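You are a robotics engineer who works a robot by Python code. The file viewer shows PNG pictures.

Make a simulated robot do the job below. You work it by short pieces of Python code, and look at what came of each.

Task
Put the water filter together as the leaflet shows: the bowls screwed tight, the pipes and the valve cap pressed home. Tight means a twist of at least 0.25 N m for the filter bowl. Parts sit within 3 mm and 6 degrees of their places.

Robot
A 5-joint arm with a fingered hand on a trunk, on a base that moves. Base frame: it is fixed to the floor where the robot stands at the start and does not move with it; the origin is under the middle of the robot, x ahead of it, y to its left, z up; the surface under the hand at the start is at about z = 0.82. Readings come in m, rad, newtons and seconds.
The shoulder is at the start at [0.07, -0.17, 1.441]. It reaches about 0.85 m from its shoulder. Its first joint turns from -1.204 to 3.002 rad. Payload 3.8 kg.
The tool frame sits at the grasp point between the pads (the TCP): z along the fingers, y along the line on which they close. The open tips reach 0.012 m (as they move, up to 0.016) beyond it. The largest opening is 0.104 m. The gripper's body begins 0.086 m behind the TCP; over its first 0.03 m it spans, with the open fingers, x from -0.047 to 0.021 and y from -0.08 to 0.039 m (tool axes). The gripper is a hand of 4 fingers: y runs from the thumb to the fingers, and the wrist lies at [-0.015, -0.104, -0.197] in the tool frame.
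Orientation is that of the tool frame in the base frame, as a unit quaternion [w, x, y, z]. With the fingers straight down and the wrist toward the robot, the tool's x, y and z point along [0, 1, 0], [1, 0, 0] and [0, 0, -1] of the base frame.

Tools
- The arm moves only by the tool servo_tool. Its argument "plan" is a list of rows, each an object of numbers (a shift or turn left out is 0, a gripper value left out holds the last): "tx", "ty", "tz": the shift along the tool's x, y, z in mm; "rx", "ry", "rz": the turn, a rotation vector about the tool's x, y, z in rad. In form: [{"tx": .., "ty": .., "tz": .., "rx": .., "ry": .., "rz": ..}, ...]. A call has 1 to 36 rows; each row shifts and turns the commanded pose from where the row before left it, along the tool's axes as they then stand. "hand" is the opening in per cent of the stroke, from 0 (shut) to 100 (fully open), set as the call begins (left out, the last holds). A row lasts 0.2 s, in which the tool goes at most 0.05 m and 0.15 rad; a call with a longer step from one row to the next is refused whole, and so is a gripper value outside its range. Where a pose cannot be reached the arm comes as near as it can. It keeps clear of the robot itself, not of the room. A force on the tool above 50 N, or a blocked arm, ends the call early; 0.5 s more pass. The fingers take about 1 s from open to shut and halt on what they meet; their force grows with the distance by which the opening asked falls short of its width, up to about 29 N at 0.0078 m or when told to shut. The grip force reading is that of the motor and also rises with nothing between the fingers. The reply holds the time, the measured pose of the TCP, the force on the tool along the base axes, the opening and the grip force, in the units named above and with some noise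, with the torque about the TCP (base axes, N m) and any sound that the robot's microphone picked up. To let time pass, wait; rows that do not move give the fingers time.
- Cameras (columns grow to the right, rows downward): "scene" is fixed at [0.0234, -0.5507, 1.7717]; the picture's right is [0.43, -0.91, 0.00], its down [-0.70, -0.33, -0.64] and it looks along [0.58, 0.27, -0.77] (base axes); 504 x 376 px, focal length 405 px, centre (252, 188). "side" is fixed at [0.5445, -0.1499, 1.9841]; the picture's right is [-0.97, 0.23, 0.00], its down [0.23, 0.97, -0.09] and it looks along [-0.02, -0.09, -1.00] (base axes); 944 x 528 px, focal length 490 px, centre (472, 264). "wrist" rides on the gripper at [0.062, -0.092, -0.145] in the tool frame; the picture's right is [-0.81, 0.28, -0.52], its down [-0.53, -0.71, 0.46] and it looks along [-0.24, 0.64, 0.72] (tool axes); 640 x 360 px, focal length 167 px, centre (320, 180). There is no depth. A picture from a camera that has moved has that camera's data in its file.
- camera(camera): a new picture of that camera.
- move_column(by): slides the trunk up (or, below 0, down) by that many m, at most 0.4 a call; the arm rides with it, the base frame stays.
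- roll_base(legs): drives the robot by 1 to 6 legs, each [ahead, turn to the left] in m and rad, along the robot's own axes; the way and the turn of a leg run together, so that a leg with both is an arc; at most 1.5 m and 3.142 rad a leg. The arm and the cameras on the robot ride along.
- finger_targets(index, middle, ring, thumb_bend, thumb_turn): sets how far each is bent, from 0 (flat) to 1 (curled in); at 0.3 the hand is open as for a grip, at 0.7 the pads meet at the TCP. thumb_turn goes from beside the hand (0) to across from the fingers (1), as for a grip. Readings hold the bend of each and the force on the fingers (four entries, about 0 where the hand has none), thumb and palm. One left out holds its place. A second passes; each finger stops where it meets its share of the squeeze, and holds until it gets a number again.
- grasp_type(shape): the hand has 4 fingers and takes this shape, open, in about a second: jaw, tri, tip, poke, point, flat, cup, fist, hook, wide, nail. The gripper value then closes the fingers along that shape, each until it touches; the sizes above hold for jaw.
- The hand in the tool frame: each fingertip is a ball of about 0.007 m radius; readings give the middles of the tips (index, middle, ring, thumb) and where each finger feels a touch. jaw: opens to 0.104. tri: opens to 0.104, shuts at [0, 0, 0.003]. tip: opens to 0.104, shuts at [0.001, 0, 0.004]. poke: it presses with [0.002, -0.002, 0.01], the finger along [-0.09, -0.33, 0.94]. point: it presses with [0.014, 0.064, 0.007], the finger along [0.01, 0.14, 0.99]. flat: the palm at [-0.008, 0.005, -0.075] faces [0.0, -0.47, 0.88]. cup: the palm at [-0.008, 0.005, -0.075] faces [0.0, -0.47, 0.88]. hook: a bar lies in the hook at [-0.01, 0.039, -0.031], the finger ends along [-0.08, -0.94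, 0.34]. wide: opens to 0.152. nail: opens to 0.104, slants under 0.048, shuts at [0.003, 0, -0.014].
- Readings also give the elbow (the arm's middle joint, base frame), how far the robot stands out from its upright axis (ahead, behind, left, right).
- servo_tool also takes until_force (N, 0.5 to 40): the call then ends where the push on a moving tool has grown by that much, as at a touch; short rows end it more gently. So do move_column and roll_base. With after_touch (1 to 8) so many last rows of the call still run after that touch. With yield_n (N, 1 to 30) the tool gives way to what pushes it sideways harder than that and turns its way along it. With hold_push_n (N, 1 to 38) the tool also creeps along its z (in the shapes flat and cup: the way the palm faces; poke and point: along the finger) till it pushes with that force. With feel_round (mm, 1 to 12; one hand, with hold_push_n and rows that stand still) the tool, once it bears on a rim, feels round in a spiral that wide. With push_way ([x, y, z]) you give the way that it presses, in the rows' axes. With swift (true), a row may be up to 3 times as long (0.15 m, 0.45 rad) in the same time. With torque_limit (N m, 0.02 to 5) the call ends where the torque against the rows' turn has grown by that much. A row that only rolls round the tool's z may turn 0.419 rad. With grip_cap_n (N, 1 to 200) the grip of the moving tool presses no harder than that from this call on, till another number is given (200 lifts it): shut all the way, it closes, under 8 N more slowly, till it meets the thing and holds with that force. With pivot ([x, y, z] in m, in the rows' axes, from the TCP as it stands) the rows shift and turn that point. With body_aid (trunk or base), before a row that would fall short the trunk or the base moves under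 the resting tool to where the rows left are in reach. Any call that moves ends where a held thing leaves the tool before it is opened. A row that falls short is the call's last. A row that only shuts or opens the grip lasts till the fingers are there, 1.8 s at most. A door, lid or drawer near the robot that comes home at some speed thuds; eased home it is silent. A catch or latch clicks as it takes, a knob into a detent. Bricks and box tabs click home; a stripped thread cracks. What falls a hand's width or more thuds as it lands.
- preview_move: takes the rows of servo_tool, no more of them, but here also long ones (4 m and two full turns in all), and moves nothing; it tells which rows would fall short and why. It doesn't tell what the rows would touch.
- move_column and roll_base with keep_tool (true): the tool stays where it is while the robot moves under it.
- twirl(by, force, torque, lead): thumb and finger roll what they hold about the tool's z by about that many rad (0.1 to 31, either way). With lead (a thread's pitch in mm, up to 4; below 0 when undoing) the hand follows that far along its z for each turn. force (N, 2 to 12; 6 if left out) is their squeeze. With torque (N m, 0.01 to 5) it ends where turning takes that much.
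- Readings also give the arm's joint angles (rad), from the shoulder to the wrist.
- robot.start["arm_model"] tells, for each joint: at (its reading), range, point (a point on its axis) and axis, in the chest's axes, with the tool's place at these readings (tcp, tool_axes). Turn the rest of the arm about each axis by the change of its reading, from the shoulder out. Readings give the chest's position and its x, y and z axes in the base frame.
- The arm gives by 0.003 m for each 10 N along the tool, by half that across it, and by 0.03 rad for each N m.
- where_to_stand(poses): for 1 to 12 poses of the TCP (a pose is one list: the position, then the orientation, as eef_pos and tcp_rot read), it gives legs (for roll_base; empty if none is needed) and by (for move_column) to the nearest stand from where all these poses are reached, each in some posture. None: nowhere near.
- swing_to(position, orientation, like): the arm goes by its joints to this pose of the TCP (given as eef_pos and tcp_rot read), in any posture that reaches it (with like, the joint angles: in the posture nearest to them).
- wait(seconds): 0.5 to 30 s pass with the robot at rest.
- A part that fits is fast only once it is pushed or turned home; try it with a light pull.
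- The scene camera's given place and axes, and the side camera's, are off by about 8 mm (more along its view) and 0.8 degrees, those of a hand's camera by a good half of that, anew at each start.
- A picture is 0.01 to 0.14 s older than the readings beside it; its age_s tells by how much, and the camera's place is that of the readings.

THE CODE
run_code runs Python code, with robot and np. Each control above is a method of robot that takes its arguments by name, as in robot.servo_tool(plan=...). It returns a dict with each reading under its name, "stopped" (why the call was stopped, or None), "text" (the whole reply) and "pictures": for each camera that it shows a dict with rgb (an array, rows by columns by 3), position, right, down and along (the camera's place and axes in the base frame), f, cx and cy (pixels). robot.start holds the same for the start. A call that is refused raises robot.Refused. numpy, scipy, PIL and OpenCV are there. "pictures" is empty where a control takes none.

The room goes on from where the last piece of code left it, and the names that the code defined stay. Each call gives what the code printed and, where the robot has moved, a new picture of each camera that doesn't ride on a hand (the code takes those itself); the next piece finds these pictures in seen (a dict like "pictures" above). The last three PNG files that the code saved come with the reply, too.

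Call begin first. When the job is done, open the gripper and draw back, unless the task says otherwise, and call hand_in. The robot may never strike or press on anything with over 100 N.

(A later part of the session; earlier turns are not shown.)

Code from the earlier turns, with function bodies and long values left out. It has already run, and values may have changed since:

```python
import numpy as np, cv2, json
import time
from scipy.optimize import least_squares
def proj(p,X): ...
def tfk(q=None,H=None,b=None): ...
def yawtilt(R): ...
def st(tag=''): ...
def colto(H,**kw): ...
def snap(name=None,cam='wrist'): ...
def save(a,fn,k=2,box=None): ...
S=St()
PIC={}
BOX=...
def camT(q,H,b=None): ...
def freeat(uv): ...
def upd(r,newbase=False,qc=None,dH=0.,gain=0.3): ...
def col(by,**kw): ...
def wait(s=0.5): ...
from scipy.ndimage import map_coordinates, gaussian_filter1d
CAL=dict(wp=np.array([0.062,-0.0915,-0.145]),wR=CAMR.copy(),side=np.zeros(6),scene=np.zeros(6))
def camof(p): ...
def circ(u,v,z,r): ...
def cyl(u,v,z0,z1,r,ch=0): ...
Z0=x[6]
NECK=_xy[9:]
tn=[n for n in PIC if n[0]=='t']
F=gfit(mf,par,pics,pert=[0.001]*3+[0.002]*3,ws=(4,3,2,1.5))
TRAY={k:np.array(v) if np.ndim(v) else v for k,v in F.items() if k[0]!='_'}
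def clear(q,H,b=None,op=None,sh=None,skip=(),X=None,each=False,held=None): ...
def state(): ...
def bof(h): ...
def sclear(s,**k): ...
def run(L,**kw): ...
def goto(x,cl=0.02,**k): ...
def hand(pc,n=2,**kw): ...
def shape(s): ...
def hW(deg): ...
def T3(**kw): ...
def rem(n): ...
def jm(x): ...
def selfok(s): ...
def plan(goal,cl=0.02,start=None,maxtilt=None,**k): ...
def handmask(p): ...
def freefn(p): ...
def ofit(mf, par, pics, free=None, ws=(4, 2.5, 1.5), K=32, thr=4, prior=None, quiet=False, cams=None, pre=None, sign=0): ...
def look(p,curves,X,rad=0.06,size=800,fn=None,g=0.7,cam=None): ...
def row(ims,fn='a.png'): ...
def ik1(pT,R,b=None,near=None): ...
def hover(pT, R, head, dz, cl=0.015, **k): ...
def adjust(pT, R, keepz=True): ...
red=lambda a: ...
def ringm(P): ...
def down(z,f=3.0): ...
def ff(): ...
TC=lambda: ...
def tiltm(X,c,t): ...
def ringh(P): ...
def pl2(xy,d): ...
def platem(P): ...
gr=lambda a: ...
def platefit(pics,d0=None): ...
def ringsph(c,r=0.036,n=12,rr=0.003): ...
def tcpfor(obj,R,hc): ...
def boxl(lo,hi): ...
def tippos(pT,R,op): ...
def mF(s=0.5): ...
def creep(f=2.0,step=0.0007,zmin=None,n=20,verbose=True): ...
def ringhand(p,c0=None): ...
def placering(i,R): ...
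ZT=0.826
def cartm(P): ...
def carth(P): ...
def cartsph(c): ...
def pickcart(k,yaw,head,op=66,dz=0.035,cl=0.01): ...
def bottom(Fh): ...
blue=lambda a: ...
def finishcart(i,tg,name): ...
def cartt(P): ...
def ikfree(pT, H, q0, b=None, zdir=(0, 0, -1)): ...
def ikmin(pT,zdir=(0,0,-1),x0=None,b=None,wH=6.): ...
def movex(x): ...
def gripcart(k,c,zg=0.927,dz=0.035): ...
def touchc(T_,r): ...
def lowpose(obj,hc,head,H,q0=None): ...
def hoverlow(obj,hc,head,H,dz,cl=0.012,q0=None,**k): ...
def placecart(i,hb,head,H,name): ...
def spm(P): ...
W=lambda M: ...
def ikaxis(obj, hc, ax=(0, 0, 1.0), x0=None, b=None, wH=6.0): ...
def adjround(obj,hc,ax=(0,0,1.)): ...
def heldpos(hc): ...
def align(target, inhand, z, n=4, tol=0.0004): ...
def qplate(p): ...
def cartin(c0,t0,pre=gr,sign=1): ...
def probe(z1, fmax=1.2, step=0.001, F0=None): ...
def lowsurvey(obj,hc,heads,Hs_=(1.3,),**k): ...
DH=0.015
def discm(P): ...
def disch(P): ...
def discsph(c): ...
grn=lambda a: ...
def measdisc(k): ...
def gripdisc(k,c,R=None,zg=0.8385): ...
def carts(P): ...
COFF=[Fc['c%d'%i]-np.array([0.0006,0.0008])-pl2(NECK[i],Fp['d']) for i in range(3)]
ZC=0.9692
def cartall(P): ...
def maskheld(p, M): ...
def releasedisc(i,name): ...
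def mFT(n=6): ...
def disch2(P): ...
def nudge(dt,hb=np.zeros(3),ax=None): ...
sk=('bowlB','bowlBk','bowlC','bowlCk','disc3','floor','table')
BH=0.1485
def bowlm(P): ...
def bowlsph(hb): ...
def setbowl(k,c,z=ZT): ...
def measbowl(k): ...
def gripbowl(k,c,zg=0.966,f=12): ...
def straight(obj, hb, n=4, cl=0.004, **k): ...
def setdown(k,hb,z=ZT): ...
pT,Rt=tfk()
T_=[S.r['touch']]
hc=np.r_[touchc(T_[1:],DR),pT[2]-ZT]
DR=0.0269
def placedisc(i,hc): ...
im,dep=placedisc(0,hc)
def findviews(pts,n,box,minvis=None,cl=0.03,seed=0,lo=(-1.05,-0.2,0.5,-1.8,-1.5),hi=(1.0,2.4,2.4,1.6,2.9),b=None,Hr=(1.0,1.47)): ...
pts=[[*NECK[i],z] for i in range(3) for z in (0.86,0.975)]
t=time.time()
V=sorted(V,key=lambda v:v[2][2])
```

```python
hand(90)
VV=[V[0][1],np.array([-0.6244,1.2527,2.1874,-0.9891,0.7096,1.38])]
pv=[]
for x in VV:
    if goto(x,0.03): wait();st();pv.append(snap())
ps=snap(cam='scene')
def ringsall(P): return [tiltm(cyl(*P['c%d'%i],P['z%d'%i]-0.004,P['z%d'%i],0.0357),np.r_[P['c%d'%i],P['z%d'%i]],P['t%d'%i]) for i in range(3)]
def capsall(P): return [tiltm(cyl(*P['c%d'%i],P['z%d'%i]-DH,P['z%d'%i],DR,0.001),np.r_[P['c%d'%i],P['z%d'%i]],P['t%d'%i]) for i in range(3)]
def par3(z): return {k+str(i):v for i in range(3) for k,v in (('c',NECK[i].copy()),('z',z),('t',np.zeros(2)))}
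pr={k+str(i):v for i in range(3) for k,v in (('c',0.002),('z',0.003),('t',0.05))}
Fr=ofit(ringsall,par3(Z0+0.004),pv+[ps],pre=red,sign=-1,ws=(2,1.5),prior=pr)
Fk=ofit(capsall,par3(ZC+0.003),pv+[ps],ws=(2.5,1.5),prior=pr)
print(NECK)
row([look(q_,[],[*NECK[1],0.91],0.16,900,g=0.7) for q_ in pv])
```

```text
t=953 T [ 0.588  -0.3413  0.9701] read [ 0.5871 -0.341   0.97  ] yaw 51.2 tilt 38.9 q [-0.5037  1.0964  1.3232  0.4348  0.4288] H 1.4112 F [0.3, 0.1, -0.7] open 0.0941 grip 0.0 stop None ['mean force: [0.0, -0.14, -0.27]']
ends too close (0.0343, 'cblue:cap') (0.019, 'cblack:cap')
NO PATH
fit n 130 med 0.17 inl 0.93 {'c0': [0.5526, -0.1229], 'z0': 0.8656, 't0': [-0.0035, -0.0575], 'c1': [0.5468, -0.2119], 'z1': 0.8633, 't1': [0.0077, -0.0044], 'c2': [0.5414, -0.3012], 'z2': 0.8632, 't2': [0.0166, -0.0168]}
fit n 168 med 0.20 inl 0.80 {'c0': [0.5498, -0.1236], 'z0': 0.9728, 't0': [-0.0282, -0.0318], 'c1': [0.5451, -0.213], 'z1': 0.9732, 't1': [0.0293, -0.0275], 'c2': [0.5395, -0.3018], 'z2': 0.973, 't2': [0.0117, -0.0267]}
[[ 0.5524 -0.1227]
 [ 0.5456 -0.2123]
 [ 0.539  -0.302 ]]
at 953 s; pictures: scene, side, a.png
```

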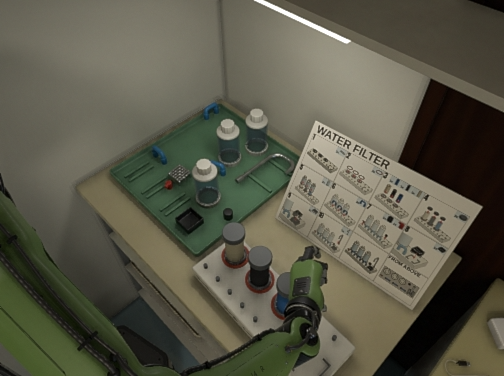

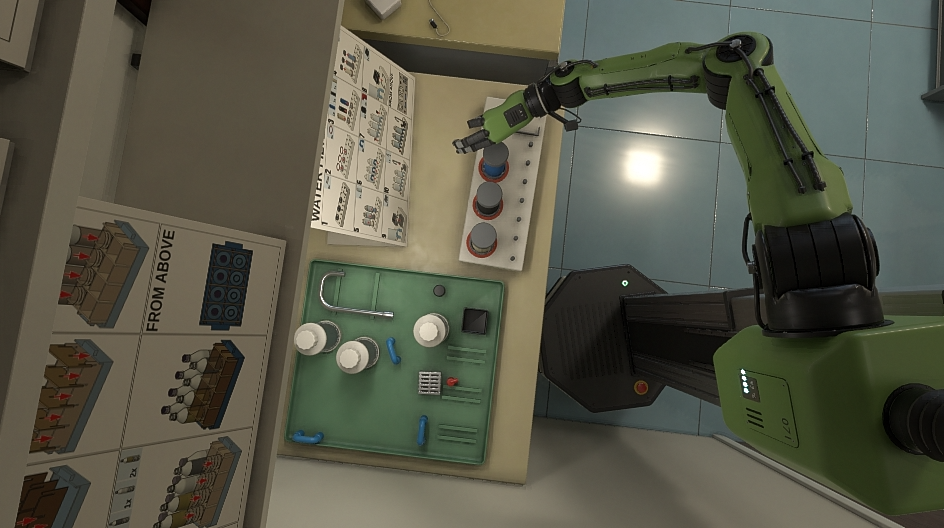

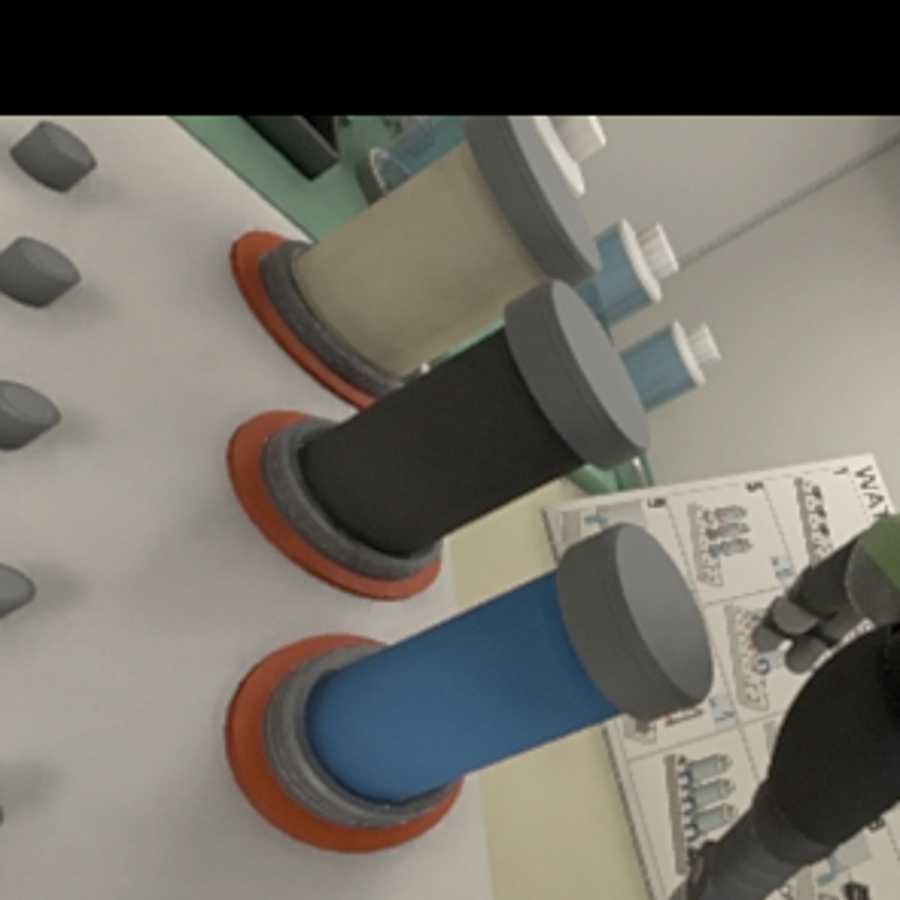

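```python
pts0=[[NECK[0][0]+a,NECK[0][1]+b_,0.863] for a,b_ in ((0.036,0),(-0.036,0),(0,0.036))]
bb=bof(hW(30))
V=findviews(pts0,40000,((0.50,-0.04,0.92),(0.66,0.08,1.02)),lo=(-1.0,-0.3,0.6,-1.9,-1.0),hi=(1.0,2.4,2.45,1.2,2.9),b=bb,cl=0.025);print(len(V))
V=sorted(V,key=lambda v:v[2][2])
for v in V[:10]: print(v,np.round(yawtilt(tfk(v[1][:5],v[1][5],bb)[1])))
```

```text
0
at 953 s; pictures: none, as the robot has not moved
```

```python
hand(50)
for pT_,h,H in (([0.66,-0.085,0.915],29,1.32),([0.60,-0.03,0.93],29,1.32)):
    try:
        s_=lowpose(pT_,np.zeros(3),h,H,np.array([0.1,0.6,1.8,-1.6,1.2]));print(s_,yawtilt(tfk(s_[:5],H,bof(s_[6]))[1]),sclear(s_,each=3))
        if abs(s_[6]-S.b[2])<0.02: s_[6]=S.b[2]
        if goto(s_,0.012): wait();st();pv.append(snap())
    except AssertionError as e: print(e)
cams=[]
for q_ in pv:
    Fq=qplate(q_);c=dict(camof(q_));c['position']=c['position']-np.r_[Fq['d'][:2],Fq['dz']];cams.append(c);print(Fq['d'],Fq['dz'])
Fr=ofit(ringsall,par3(Z0+0.004),pv,cams=cams,pre=red,sign=-1,ws=(2,1.5),prior=pr,K=48)
row([look(q_,ringsall(Fr),[*NECK[0],0.865],0.06,640,g=0.7,cam=c) for q_,c in zip(pv,cams)])
```

```text
[ 0.087   0.6304  1.8425 -1.788   1.3518  1.32    0.185 ] (np.float64(-49.06356202042812), np.float64(0.0)) {'cbeige:cap': 0.0536, 'plate': 0.0544, 'cbeige': 0.0576}
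 t=968 T [ 0.6588 -0.0877  0.9154] read [ 0.6587 -0.0872  0.9149] yaw -49.3 tilt 0.0 q [ 0.0866  0.6307  1.8446 -1.7904  1.3527] H 1.3200 F [-0.8, -0.8, 0.2] open 0.052 grip 0.0 stop None ['mean force: [-0.03, -0.21, 0.0]']
[-0.063   0.5764  2.1495 -1.7632  1.1294  1.32    0.185 ] (np.float64(-28.056943223461676), np.float64(1.2074182697257333e-06)) {'cbeige:cap': 0.039, 'cbeige': 0.043, 'plate': 0.0624}
 t=970 T [ 0.5987 -0.0317  0.9302] read [ 0.597  -0.0315  0.931 ] yaw -28.3 tilt 0.0 q [-0.0646  0.5762  2.1527 -1.7652  1.1309] H 1.3200 F [0.3, 0.1, -0.7] open 0.052 grip 0.0 stop None ['mean force: [-0.09, 0.52, -0.01]']
[0.0004 0.0002 0.0031] -0.00045688082133913776
[0.0019 0.0012 0.0026] -8.506164486929714e-05
[ 0.0018  0.0005 -0.0018] 0.0009009087750728793
fit n 180 med 0.17 inl 0.85 {'c0': [0.5522, -0.1236], 'z0': 0.8657, 't0': [0.0132, -0.0312], 'c1': [0.5461, -0.2124], 'z1': 0.8655, 't1': [-0.0016, -0.0503], 'c2': [0.5415, -0.3011], 'z2': 0.8633, 't2': [0.0226, -0.03]}
at 970 s; pictures: scene, side, a.png
```

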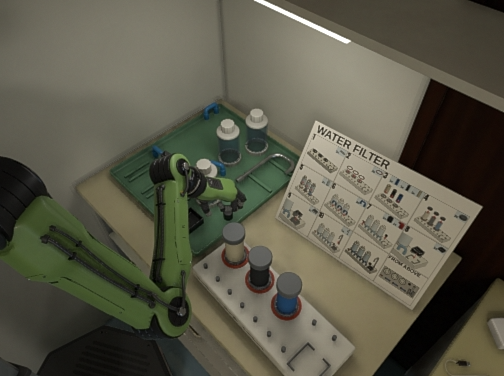

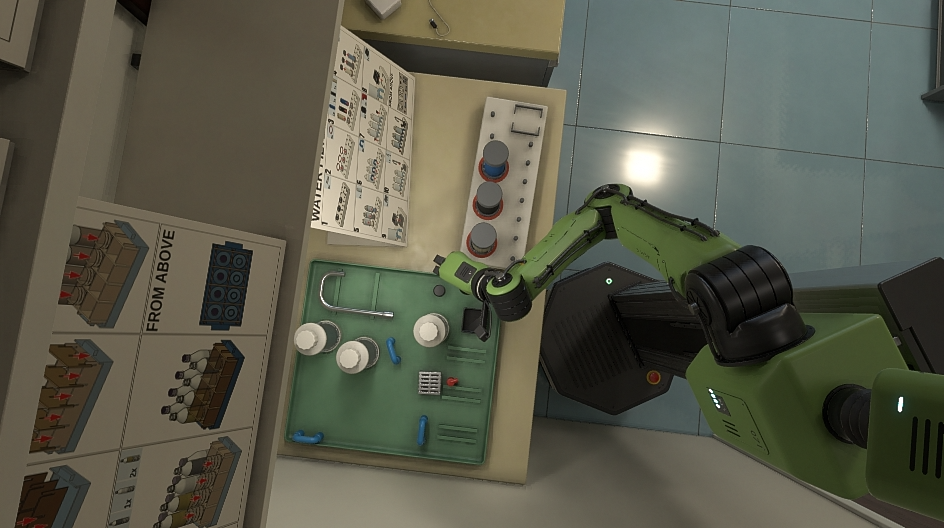

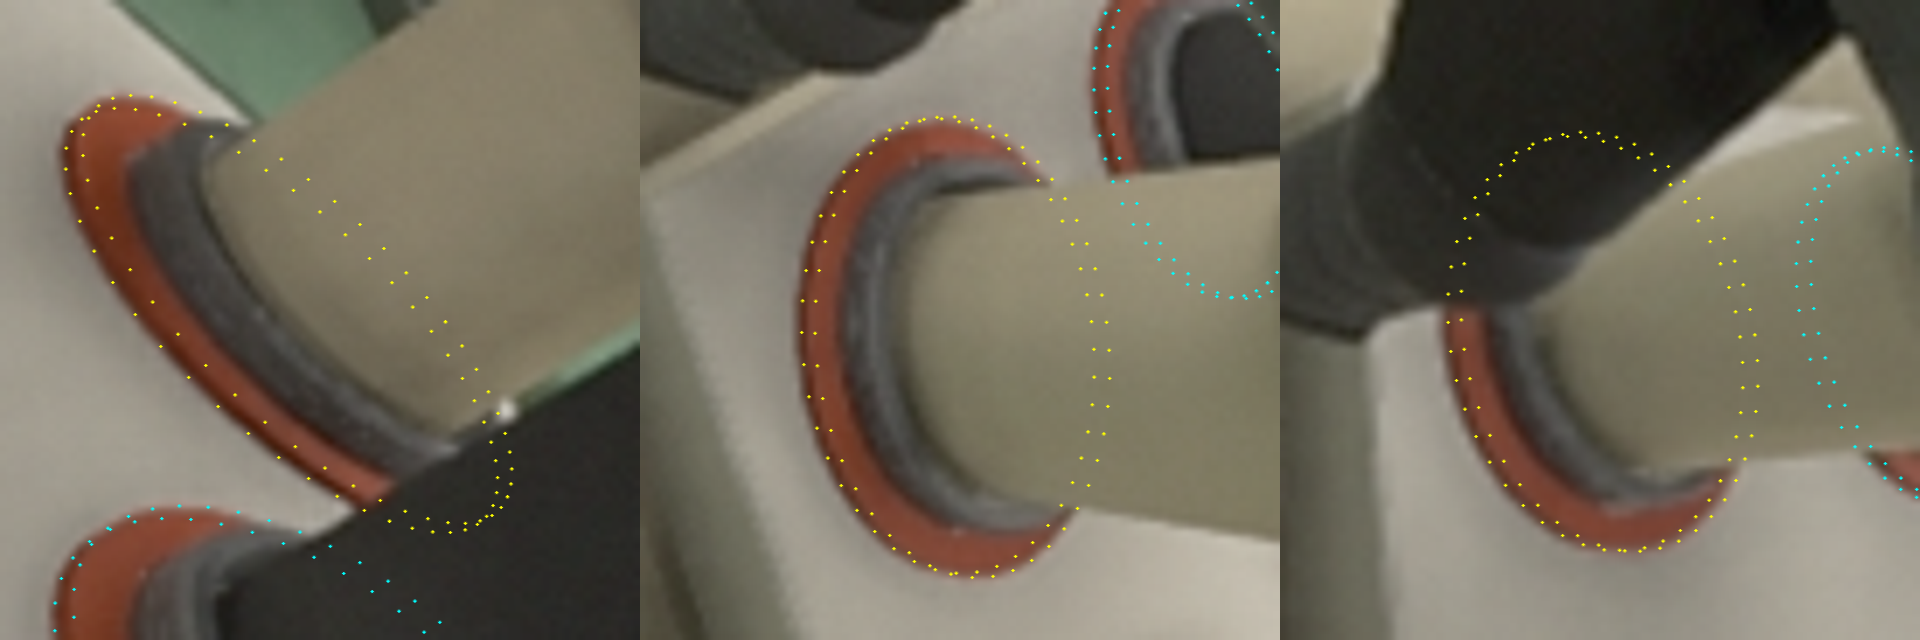

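```python
def bm2(P):
    L_=[]
    for k in ('A','B','C'):
        c=P[k];L_+=[cyl(*c,ZT+P['s0'],ZT+P['s1'],P['sr'],0.001),cyl(*c,ZT,ZT+P['ch'],P['cr'])]
    return L_
par=dict(A=np.array([0.6473,0.0855]),B=np.array([0.8923,0.2194]),C=np.array([0.8092,0.3048]),s0=0.116,s1=0.123,sr=0.0336,ch=0.012,cr=0.0345)
Fb=ofit(bm2,par,[PIC[n] for n in tn],cams=F['_cams'][:5],ws=(2.5,1.5,1.2),K=48)
ims=[look(PIC[n],bm2(Fb),[*Fb[k],z],r_,640,cam=F['_cams'][tn.index(n)],g=0.7) for n,k,z,r_ in (('t1','A',0.83,0.06),('t0','C',0.89,0.11),('t7','A',0.9,0.1))]
row(ims)
row([look(PIC[n],[],[*Fb[k],z],r_,900,cam=F['_cams'][tn.index(n)],g=0.7) for n,k,z,r_ in (('t1','A',0.83,0.06),('t5','A',0.85,0.12))],'b.png')
```

```text
fit n 846 med 0.22 inl 0.78 {'A': [0.6472, 0.0856], 'B': [0.8924, 0.2196], 'C': [0.8092, 0.3052], 's0': 0.1152, 's1': 0.1217, 'sr': 0.0336, 'ch': 0.0146, 'cr': 0.0358}
at 970 s; pictures: a.png, b.png
```

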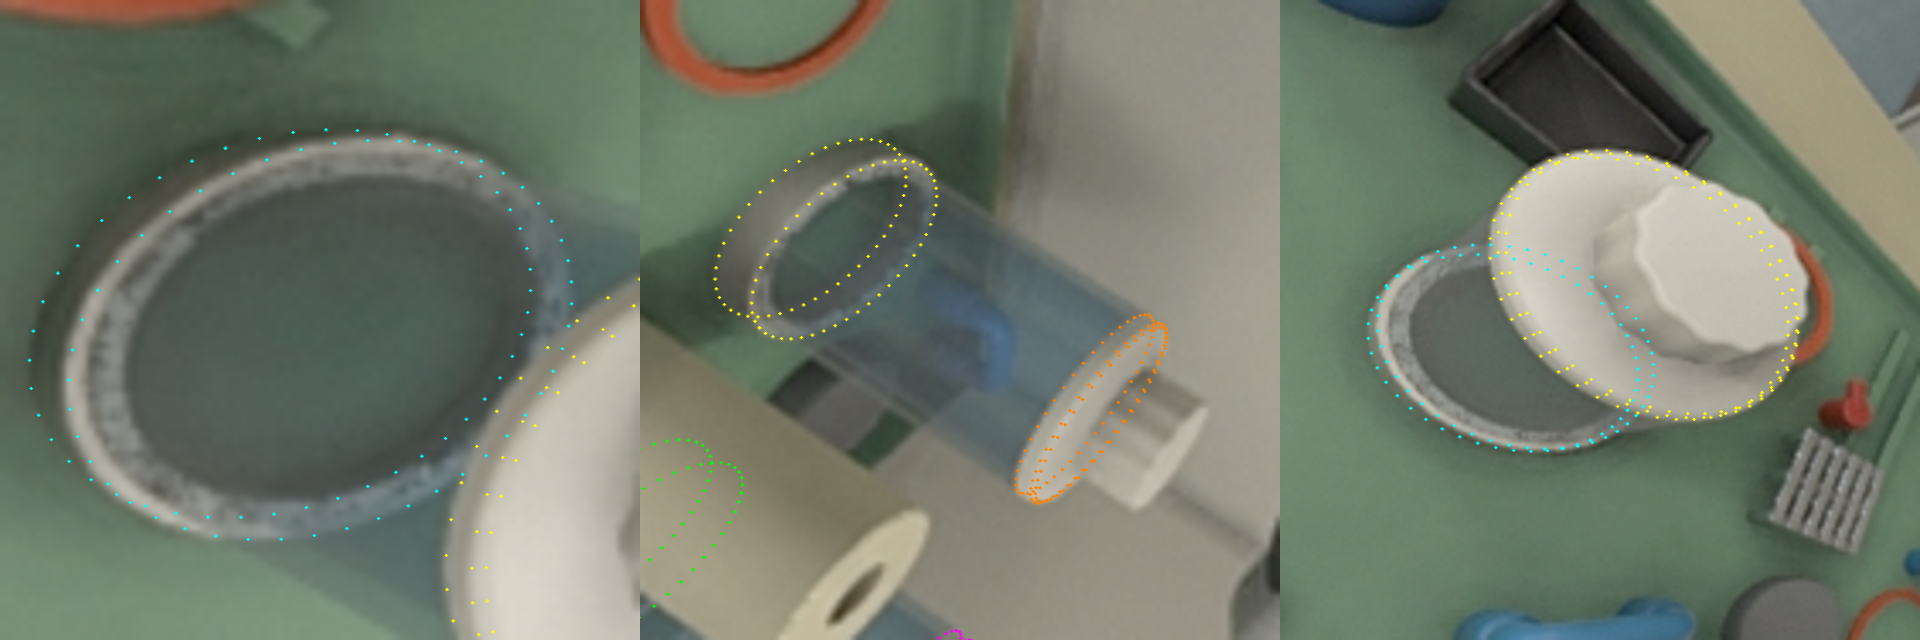

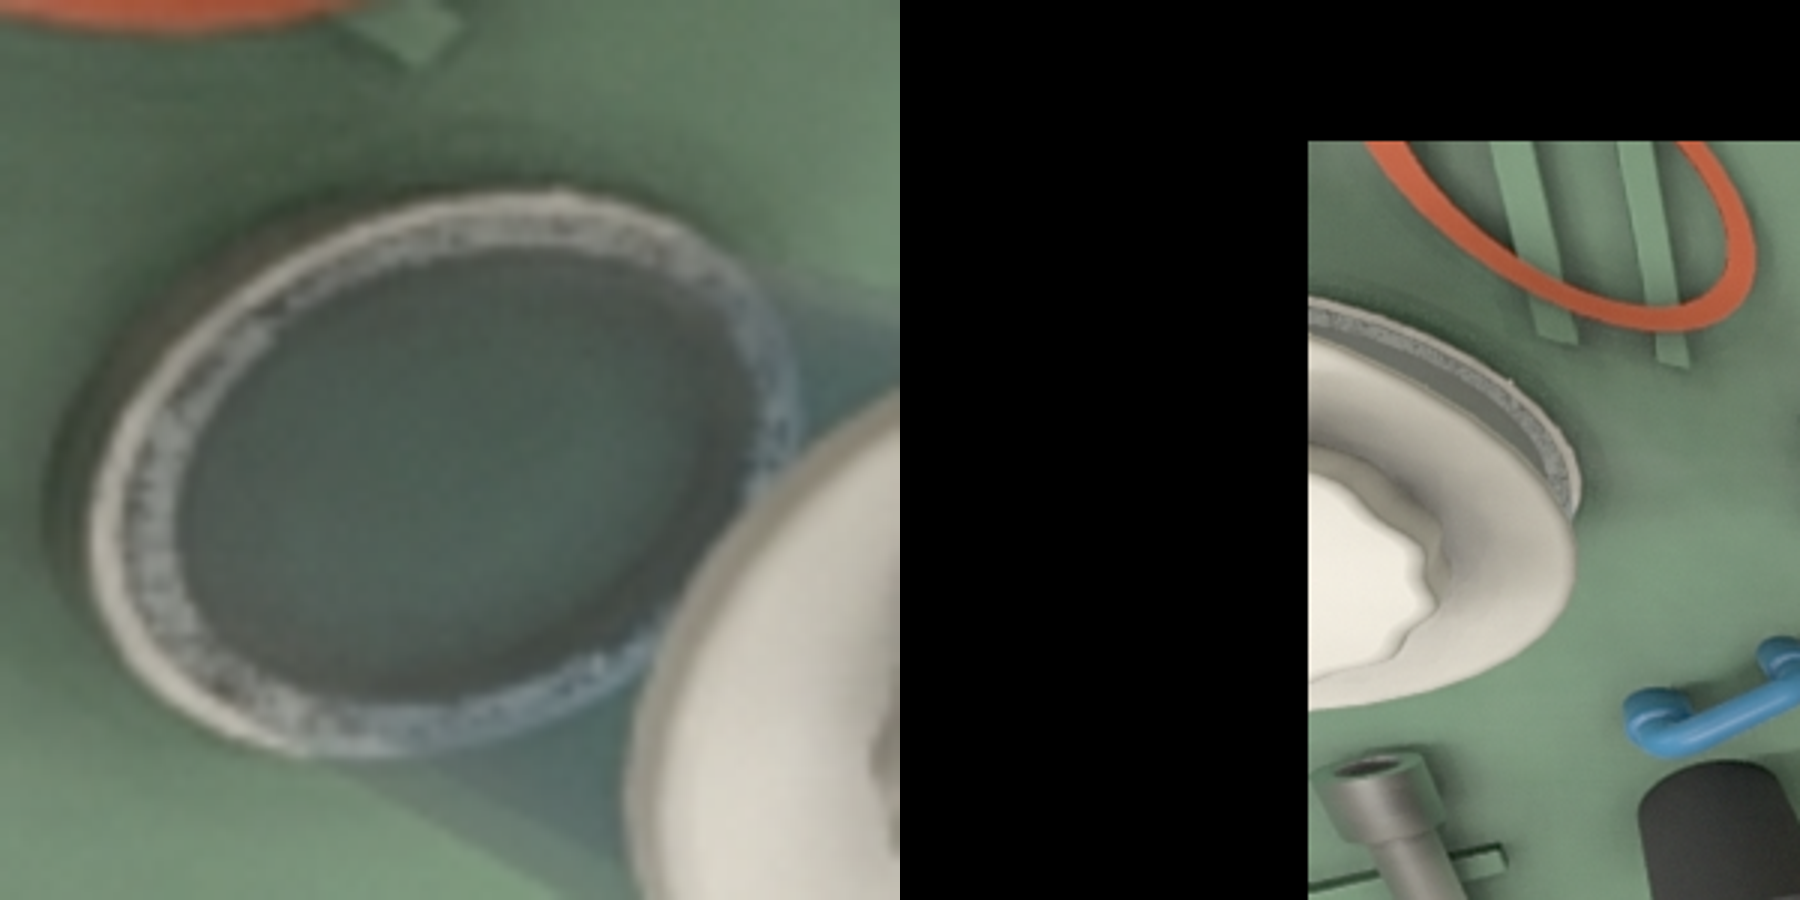

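```python
def bowlm(P): z=P['z'];return [cyl(*P['c'],z+0.1152,z+0.1217,0.0336,0.001),circ(*P['c'],z+BH,0.0188),cyl(*P['c'],z,z+0.0146,0.0356)]
def bowlh(P):
    c=P['c'];pv_=np.r_[c[:2],0.004]
    return [tiltm(X,pv_,P['t']) for X in (cyl(c[0],c[1],c[2]-0.1217,c[2]-0.1152,0.0336),circ(c[0],c[1],c[2]-BH,0.0188),cyl(c[0],c[1],c[2]-0.0146,c[2],0.0356))]
def bowlbot(F_): c=F_['c'];return tiltm(np.array([c]),np.r_[c[:2],0.004],F_['t'])[0]
hand(52)
assert hoverlow([*TRAY['bowlA'],0.966],np.zeros(3),30,1.31,0.04,cl=0.012)
Fa,im=measbowl('bowlA');assert np.linalg.norm(Fa['c']-TRAY['bowlA'])<0.003
hb=gripbowl('bowlA',(Fa['c']+TRAY['bowlA'])/2)
p=snap();Fh=ofit(bowlh,dict(c=hb,t=np.zeros(2)),[p],cams=[TC()],prior=dict(c=0.0004,t=0.02),K=48,ws=(2,1.5));print(bowlbot(Fh))
im2=look(p,bowlh(Fh),[0,0,0.06],0.08,700,cam=TC())
colto(1.48);wait();p=snap();Fh=ofit(bowlh,dict(c=hb,t=np.zeros(2)),[p],cams=[TC()],prior=dict(c=0.0004,t=0.02),K=48,ws=(2,1.5));print(bowlbot(Fh))
row([im2,look(p,bowlh(Fh),[0,0,0.06],0.08,700,cam=TC())])
```

```text
t=977 T [0.6466 0.0847 1.0065] read [0.6456 0.0843 1.0071] yaw -3.2 tilt 0.0 q [ 0.2318  0.3532  2.059  -1.7481  0.5936] H 1.3487 F [0.0, 0.1, 0.5] open 0.0536 grip 0.1 stop None ['mean force: [-0.48, -0.04, 0.46]']
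fit n 77 med 0.50 inl 0.51 {'c': [0.6465, 0.0858]}
moved [-0.0008  0.0003]
 t=984 T [0.6472 0.0861 0.9661] read [0.6468 0.0854 0.9664] yaw -2.9 tilt 0.1 q [ 0.2369  0.3497  2.0556 -1.7486  0.5875] H 1.3076 F [1.1, -0.1, 0.4] open 0.0302 grip 12.3 stop None ['mean force: [-0.24, 0.31, 0.14]', 'touch: [[0.008, 0.0171, 0.0037], [-0.008, 0.0176, 0.0047], -, [0.0011, -0.0199, 0.0026]]']
 t=987 T [0.6473 0.0861 0.9942] read [0.6469 0.0865 0.9947] yaw -3.0 tilt 0.1 q [ 0.2375  0.3496  2.0558 -1.75    0.5873] H 1.3356 F [0.6, -0.2, -1.2] open 0.0297 grip 11.5 stop None ['mean force: [0.26, -0.03, -1.28]', 'touch: [[0.0067, 0.017, 0.0045], [-0.0077, 0.0176, 0.004], -, [-0.0001, -0.0199, 0.0037]]']
hb [ 0.0003 -0.0005  0.1401] [-0.0004 -0.0001  0.1401]
fit n 79 med 0.50 inl 0.51 {'c': [-0.0008, -0.0015, 0.1401], 't': [-0.0243, 0.0018]}
[-0.0006  0.0018  0.1401]
fit n 78 med 0.62 inl 0.45 {'c': [-0.0012, 0.0007, 0.1401], 't': [0.0026, -0.0141]}
[-0.0031  0.0004  0.14  ]
at 989 s; pictures: scene, side, a.png
```

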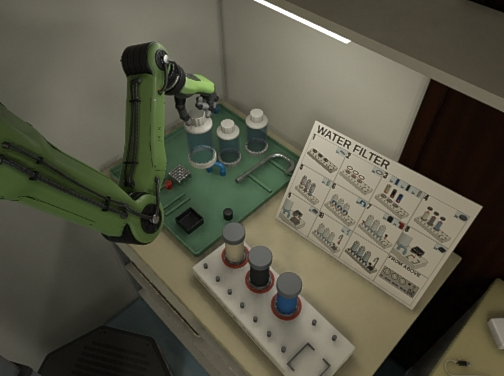

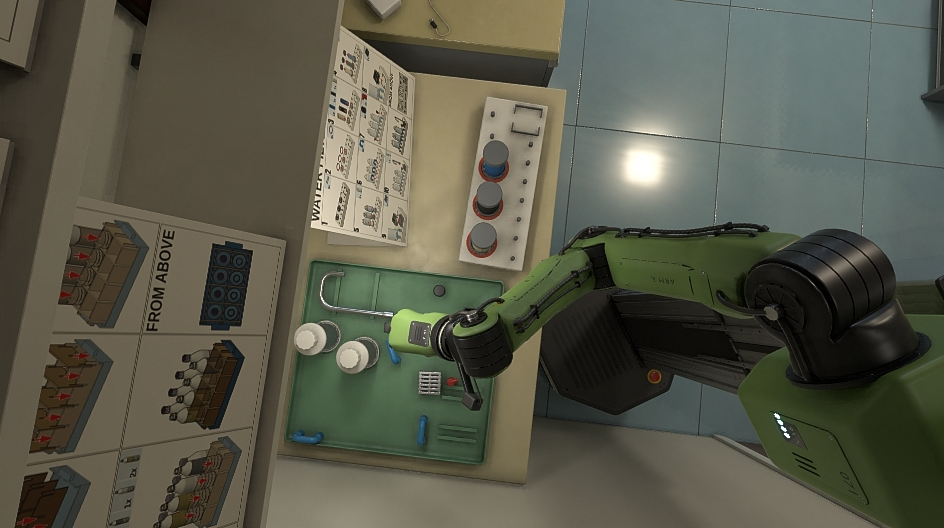

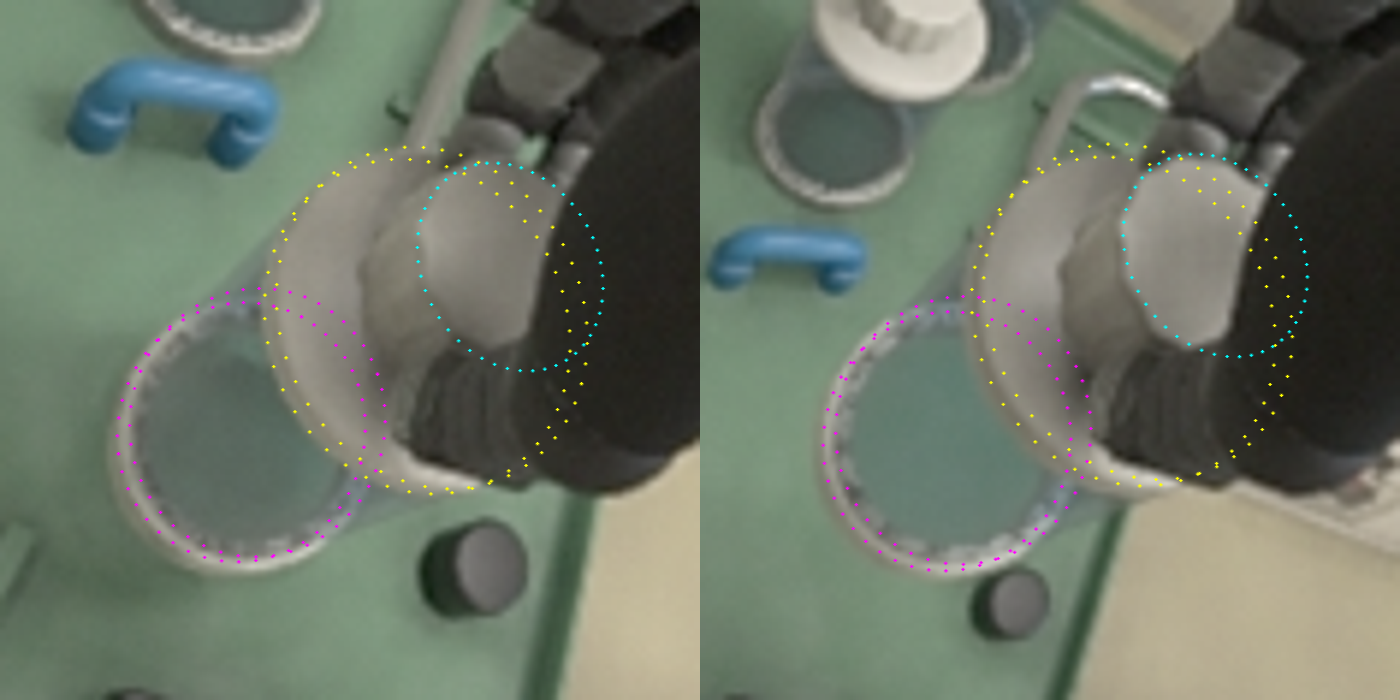

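```python
def polar(p,c,z,rs_,an,cam=None):
    cam=cam or TC();X=np.stack([c[0]+rs_[None]*np.cos(an)[:,None],c[1]+rs_[None]*np.sin(an)[:,None],z+0*rs_[None]*an[:,None]],-1)
    uv=proj(cam,X.reshape(-1,3));return np.stack([map_coordinates(p['rgb'][...,k].astype(float),[uv[:,1],uv[:,0]],order=3) for k in range(3)],-1).reshape(len(an),len(rs_),3)
AN=np.radians(np.arange(-180,180,2.));RS=np.arange(0.024,0.044,0.0002)
PIC['bh0']=p
im=polar(p,hb,hb[2]-0.0146,RS,AN).transpose(1,0,2)
im=cv2.resize(np.clip(im*1.3,0,255).astype(np.uint8),(1440,500),interpolation=cv2.INTER_NEAREST)
for a in range(0,1440,120): im[::6,a]=(255,255,0)
for r_ in (0.03,0.035,0.04): im[int((r_-0.024)/0.0002*5),::6]=(255,0,0)
save(im,'a.png',1)
```

```text
at 989 s; pictures: a.png
```

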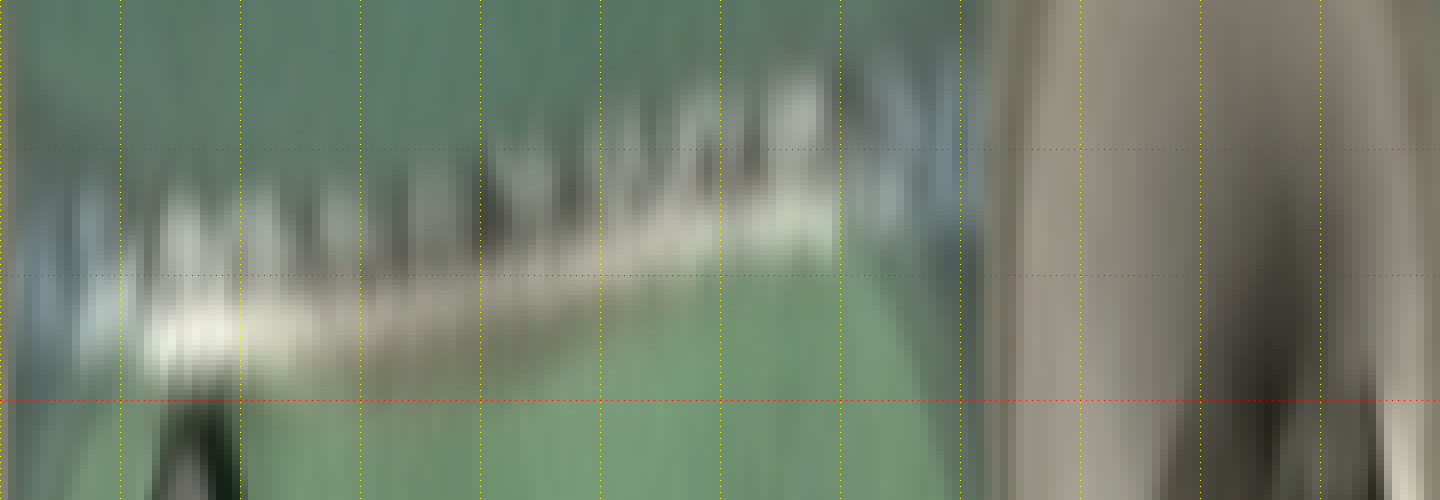

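```python
def ridge(p,c,z,cam,a0,r0=0.0345,rfix=None,w=0.004,mode='ridge',half=80):
    # centre of the collar's bright top rim, from the arc that faces the camera
    c=np.array(c[:2],float);an=a0+np.radians(np.arange(-half,half+1,3.))
    for it in range(3):
        rs_=np.arange(r0-w,r0+w,0.0001);g=polar(p,c,z,rs_,an,cam)@[0.4,0.3,0.3]
        g=gaussian_filter1d(gaussian_filter1d(g,3,axis=0,mode='nearest'),5,axis=1,mode='nearest',order=0 if mode=='ridge' else 1)
        if mode!='ridge': g=-g
        i=g.argmax(1);ok=(i>2)&(i<len(rs_)-3);X=c+np.c_[np.cos(an),np.sin(an)]*rs_[i][:,None];X=X[ok]
        s=least_squares(lambda x:np.r_[np.linalg.norm(X-x[:2],axis=1)-x[2],(x[2]-rfix)*30 if rfix else 0],np.r_[c,r0],loss='cauchy',f_scale=0.0003,x_scale=1e-3)
        c=s.x[:2];r0=s.x[2];w=0.002
    return c,r0,np.median(np.abs(s.fun)),ok.mean()
for n,k in (('bB','bowlB'),('bC','bowlC')):
    q_=PIC[n];cam=camof(q_);d=cam['position'][:2]-TRAY[k];a0=np.arctan2(d[1],d[0]);pT_,Rt=tfk(q_['q'],q_['H'],q_['b'])
    Fs=ofit(lambda P:[cyl(*P['c'],ZT+0.1152,ZT+0.1217,0.0336,0.001),circ(*P['c'],ZT+BH,0.0188)],dict(c=TRAY[k]),[q_],ws=(2,1.5),K=48)
    for mode,r0 in (('ridge',0.0345),('edge',0.036)):
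        c,r,m,o=ridge(q_,TRAY[k],ZT+0.0146,cam,a0,r0,mode=mode);print(mode,(Rt.T@np.r_[c-Fs['c'],0]*1000).round(1),(Rt.T@np.r_[c-TRAY[k],0]*1000).round(1),r,m,o)
a0=np.arctan2(CAL['wp'][1],CAL['wp'][0])
for mode,r0 in (('ridge',0.0345),('edge',0.036)): print(ridge(p,hb,hb[2]-0.0146,TC(),a0,r0,mode=mode))
Fs=ofit(lambda P:[cyl(*P['c'],hb[2]-0.1217,hb[2]-0.1152,0.0336),circ(*P['c'],hb[2]-BH,0.0188)],dict(c=hb[:2]),[p],cams=[TC()],ws=(2,1.5),K=48)
wait(3);p=snap();print(ridge(p,hb,hb[2]-0.0146,TC(),a0),S.r['touch'])
```

```text
fit n 66 med 0.32 inl 0.59 {'c': [0.8951, 0.1249]}
ridge [ 0.8 -0.3 -0. ] [-0.4  0.1  0. ] 0.034592931436906095 6.187111140920631e-06 1.0
edge [ 0.7  0.3 -0. ] [-0.5  0.7  0. ] 0.03648402533195221 5.5700286804363786e-06 1.0
fit n 71 med 0.52 inl 0.48 {'c': [0.8032, 0.1543]}
ridge [ 0.3 -0.9  0. ] [ 0.2 -0.7  0. ] 0.034425318697889666 3.454402842890947e-06 1.0
edge [ 0.3 -0.3  0. ] [ 0.1 -0.  -0. ] 0.03630967865807552 3.8050716506539406e-05 1.0
(array([-0.0012, -0.0026]), np.float64(0.03463037123893872), np.float64(1.886355619742236e-05), np.float64(1.0))
(array([-0.0016, -0.0022]), np.float64(0.03618850126559364), np.float64(3.0320642078481008e-05), np.float64(1.0))
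fit n 35 med 0.56 inl 0.40 {'c': [-0.0003, 0.0015]}
(array([-0.0006, -0.0024]), np.float64(0.03463573911681927), np.float64(1.0187995241960068e-05), np.float64(1.0)) [[0.0067, 0.0172, 0.0038], [-0.0063, 0.0187, 0.0039], None, [-0.0001, -0.0208, 0.003]]
at 992 s; pictures: scene, side
```

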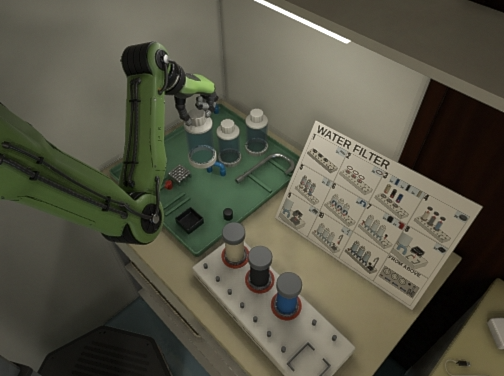

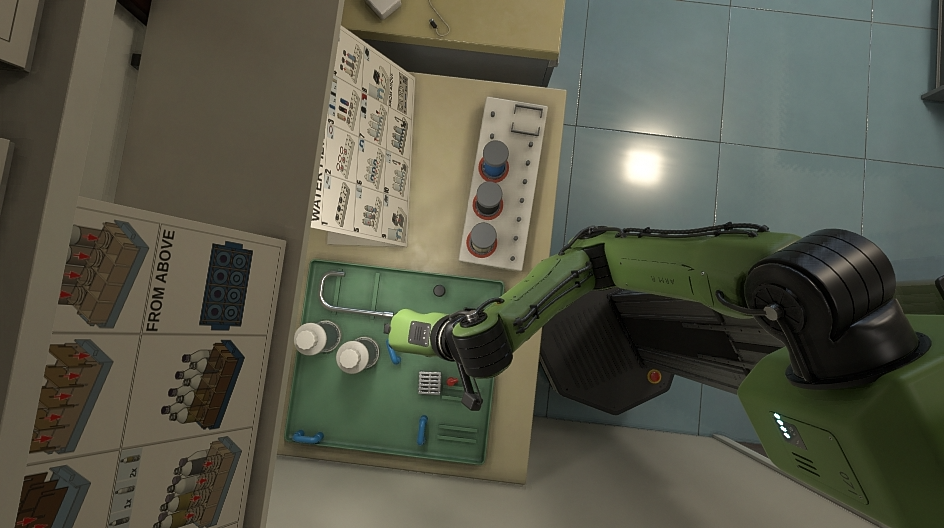

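```python
import inspect
print(state())
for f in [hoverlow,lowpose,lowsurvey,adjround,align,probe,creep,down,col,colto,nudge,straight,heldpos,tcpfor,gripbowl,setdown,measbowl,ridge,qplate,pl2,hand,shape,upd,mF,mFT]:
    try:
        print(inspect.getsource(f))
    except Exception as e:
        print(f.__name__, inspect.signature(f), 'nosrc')
```

```text
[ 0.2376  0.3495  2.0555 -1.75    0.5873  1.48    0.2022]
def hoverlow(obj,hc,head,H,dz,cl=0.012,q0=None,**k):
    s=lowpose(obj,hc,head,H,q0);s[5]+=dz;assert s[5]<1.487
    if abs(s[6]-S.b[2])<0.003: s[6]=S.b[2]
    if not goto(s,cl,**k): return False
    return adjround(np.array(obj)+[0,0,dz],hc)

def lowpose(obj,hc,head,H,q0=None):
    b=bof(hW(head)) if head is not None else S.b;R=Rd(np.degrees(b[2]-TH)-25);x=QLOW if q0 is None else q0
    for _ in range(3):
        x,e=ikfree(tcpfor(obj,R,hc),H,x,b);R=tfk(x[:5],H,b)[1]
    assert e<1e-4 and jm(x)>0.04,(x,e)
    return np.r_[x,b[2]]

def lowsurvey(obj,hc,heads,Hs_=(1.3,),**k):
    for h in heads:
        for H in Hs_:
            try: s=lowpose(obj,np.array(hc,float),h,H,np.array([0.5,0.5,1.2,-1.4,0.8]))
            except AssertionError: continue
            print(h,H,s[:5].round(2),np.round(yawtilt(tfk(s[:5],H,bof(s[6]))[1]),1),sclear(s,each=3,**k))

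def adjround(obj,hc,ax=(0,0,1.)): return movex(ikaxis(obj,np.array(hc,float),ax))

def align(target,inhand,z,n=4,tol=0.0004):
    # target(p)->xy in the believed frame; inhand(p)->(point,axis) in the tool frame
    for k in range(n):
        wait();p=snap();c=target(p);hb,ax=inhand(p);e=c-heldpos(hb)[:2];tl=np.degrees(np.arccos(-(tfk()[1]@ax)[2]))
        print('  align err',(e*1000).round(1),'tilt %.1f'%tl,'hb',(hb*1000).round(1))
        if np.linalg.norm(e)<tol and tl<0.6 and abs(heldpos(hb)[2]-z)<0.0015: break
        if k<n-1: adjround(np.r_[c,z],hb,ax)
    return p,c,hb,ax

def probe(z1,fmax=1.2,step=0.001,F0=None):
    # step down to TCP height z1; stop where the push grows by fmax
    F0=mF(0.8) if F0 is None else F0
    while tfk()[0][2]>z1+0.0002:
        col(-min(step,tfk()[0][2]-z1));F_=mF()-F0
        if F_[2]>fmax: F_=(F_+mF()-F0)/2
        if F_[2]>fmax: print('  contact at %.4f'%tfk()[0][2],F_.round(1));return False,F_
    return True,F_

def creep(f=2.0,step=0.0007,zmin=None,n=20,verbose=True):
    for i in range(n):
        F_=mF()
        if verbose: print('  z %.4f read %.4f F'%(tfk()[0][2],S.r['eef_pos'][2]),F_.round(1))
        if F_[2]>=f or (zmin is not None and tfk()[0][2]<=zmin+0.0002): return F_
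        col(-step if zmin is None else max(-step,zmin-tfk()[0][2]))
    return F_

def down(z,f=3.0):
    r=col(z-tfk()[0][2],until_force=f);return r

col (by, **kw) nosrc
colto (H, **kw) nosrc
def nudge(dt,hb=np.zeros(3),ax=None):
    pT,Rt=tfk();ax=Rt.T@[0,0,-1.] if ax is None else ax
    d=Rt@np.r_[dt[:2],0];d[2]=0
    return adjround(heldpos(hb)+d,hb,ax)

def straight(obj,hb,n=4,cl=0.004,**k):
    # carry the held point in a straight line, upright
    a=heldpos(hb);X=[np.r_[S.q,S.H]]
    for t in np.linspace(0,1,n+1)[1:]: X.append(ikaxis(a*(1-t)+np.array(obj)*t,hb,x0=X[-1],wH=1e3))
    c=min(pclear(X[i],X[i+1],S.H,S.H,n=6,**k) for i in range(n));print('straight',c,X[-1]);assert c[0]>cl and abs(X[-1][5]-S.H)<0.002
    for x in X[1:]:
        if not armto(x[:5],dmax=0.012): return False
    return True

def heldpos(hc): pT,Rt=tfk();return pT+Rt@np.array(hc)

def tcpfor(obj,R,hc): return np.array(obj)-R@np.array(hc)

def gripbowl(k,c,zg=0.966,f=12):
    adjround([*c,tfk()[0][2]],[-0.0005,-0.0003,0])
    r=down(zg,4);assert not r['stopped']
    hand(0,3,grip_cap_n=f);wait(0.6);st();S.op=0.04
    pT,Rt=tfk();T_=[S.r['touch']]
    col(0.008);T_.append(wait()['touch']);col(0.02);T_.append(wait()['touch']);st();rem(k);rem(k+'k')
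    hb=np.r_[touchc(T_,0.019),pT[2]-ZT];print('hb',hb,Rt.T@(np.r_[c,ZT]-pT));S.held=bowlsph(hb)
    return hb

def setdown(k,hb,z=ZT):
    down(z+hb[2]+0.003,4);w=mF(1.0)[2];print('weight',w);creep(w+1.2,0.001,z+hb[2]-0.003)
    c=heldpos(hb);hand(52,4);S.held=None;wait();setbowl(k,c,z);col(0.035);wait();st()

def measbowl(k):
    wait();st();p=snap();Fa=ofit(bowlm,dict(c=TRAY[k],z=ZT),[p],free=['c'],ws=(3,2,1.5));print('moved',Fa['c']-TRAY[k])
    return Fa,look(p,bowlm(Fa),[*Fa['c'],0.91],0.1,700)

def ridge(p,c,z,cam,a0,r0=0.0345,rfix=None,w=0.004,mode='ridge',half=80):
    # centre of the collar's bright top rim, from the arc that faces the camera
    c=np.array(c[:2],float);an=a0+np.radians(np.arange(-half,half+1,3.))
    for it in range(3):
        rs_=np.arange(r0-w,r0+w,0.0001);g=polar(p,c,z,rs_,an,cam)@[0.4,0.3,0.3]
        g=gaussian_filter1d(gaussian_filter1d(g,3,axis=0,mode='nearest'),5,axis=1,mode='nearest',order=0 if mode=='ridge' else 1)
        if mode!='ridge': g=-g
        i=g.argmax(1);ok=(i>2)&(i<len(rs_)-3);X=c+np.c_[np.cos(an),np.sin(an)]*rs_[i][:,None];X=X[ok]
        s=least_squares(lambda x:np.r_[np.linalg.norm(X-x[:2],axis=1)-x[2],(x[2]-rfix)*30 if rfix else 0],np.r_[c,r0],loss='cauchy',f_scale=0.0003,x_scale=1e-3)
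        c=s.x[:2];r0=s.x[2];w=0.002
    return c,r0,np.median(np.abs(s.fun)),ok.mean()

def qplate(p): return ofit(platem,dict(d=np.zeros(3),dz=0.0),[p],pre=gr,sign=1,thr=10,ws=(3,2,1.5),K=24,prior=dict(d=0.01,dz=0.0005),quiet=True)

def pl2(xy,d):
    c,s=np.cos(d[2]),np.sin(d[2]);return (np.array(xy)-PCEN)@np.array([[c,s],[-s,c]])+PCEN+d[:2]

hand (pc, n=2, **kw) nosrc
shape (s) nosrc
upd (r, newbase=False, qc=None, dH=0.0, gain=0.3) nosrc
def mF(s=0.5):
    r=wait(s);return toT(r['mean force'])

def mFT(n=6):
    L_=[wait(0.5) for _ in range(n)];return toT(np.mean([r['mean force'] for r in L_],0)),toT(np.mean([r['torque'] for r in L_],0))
at 992 s; pictures: none, as the robot has not moved
```

```python
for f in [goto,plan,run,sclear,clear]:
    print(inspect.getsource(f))
sk=('cb','neck','oring','peg')
for i in (2,1,0):
    print('neck',i)
    lowsurvey([*NECK[i],Z0+0.003],hb,range(-36,12,4),(1.35,),skip=sk)
```

```text
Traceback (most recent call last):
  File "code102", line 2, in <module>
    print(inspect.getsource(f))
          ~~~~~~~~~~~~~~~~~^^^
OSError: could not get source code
at 992 s; pictures: none, as the robot has not moved
```

```python
sk=('cb','neck','oring','peg')
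for i in (2,1,0):
    print('neck',i)
    lowsurvey([*NECK[i],Z0+0.003],hb,range(-36,12,4),(1.35,),skip=sk)
```

```text
neck 2
-36 1.35 [ 0.53 -0.22  1.58 -1.5  -0.32] [-14.9   0. ] {'cblue': -0.057, 'cblue:cap': -0.0325, 'neck2:s': -0.0225}
-32 1.35 [ 0.5  -0.14  1.65 -1.52 -0.21] [-18.4   0. ] {'cblue': -0.057, 'cblue:cap': -0.0325, 'neck2:s': -0.0225}
-28 1.35 [ 0.47 -0.06  1.71 -1.54 -0.09] [-22.1   0. ] {'cblue': -0.057, 'cblue:cap': -0.0325, 'neck2:s': -0.0225}
-24 1.35 [ 0.44  0.02  1.77 -1.56  0.03] [-26.   0.] {'cblue': -0.057, 'cblue:cap': -0.0325, 'neck2:s': -0.0225}
-20 1.35 [ 0.41  0.11  1.82 -1.59  0.17] [-30.2   0. ] {'cblue': -0.057, 'cblue:cap': -0.0325, 'neck2:s': -0.0225}
-16 1.35 [ 0.37  0.2   1.86 -1.62  0.31] [-34.7   0. ] {'cblue': -0.057, 'cblue:cap': -0.0325, 'neck2:s': -0.0225}
-12 1.35 [ 0.33  0.29  1.9  -1.66  0.47] [-39.8   0. ] {'cblue': -0.057, 'cblue:cap': -0.0325, 'neck2:s': -0.0225}
-8 1.35 [ 0.29  0.39  1.94 -1.71  0.65] [-45.7   0. ] {'cblue': -0.057, 'cblue:cap': -0.0325, 'neck2:s': -0.0225}
-4 1.35 [ 0.25  0.48  1.96 -1.77  0.84] [-52.7   0. ] {'cblue': -0.057, 'cblue:cap': -0.0325, 'neck2:s': -0.0225}
0 1.35 [ 0.21  0.56  1.97 -1.86  1.05] [-61.8   0. ] {'cblue': -0.057, 'cblue:cap': -0.0325, 'neck2:s': -0.0225}
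neck 1
-32 1.35 [ 0.43 -0.32  1.72 -1.59 -0.49] [-1.1  0. ] {'cblack': -0.057, 'cblack:cap': -0.0325, 'neck1:s': -0.0225}
-28 1.35 [ 0.41 -0.24  1.79 -1.6  -0.38] [-4.9  0. ] {'cblack': -0.057, 'cblack:cap': -0.0325, 'neck1:s': -0.0225}
-24 1.35 [ 0.38 -0.16  1.85 -1.61 -0.25] [-8.7  0. ] {'cblack': -0.057, 'cblack:cap': -0.0325, 'neck1:s': -0.0225}
-20 1.35 [ 0.36 -0.08  1.9  -1.62 -0.13] [-12.6   0. ] {'cblack': -0.057, 'cblack:cap': -0.0325, 'neck1:s': -0.0225}
-16 1.35 [ 0.33  0.01  1.96 -1.64  0.01] [-16.7   0. ] {'cblack': -0.057, 'cblack:cap': -0.0325, 'neck1:s': -0.0225}
-12 1.35 [ 0.29  0.1   2.   -1.66  0.16] [-20.9   0. ] {'cblack': -0.057, 'cblack:cap': -0.0325, 'neck1:s': -0.0225}
-8 1.35 [ 0.26  0.19  2.05 -1.69  0.32] [-25.4   0. ] {'cblack': -0.057, 'cblack:cap': -0.0325, 'neck1:s': -0.0225}
-4 1.35 [ 0.22  0.29  2.08 -1.72  0.49] [-30.5   0. ] {'cblack': -0.057, 'cblack:cap': -0.0325, 'neck1:s': -0.0225}
0 1.35 [ 0.17  0.39  2.12 -1.77  0.67] [-36.3   0. ] {'cblack': -0.057, 'cblack:cap': -0.0325, 'neck1:s': -0.0225}
4 1.35 [ 0.13  0.48  2.14 -1.83  0.87] [-43.4   0. ] {'cblack': -0.057, 'cblack:cap': -0.0325, 'neck1:s': -0.0225}
8 1.35 [ 0.1   0.57  2.15 -1.93  1.09] [-52.5   0. ] {'cblack': -0.057, 'cblack:cap': -0.0325, 'neck1:s': -0.0225}
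neck 0
-24 1.35 [ 0.35 -0.36  1.85 -1.66 -0.58] [11.  0.] {'cbeige': -0.057, 'cbeige:cap': -0.0325, 'neck0:s': -0.0225}
-20 1.35 [ 0.33 -0.28  1.91 -1.66 -0.46] [6.8 0. ] {'cbeige': -0.057, 'cbeige:cap': -0.0325, 'neck0:s': -0.0225}
-16 1.35 [ 0.3  -0.21  1.97 -1.66 -0.33] [2.8 0. ] {'cbeige': -0.057, 'cbeige:cap': -0.0325, 'neck0:s': -0.0225}
-12 1.35 [ 0.28 -0.12  2.03 -1.67 -0.19] [-1.2  0. ] {'cbeige': -0.057, 'cbeige:cap': -0.0325, 'neck0:s': -0.0225}
-8 1.35 [ 0.25 -0.03  2.08 -1.68 -0.05] [-5.2  0. ] {'cbeige': -0.057, 'cbeige:cap': -0.0325, 'neck0:s': -0.0225}
-4 1.35 [ 0.22  0.06  2.12 -1.7   0.1 ] [-9.4  0. ] {'cbeige': -0.057, 'cbeige:cap': -0.0325, 'neck0:s': -0.0225}
0 1.35 [ 0.18  0.16  2.17 -1.72  0.26] [-13.7   0. ] {'cbeige': -0.057, 'cbeige:cap': -0.0325, 'neck0:s': -0.0225}
4 1.35 [ 0.14  0.26  2.2  -1.75  0.43] [-18.5   0. ] {'cbeige': -0.057, 'cbeige:cap': -0.0325, 'neck0:s': -0.0225}
8 1.35 [ 0.1   0.36  2.23 -1.79  0.62] [-23.8   0. ] {'cbeige': -0.057, 'cbeige:cap': -0.0325, 'neck0:s': -0.0225}
at 992 s; pictures: none, as the robot has not moved
```

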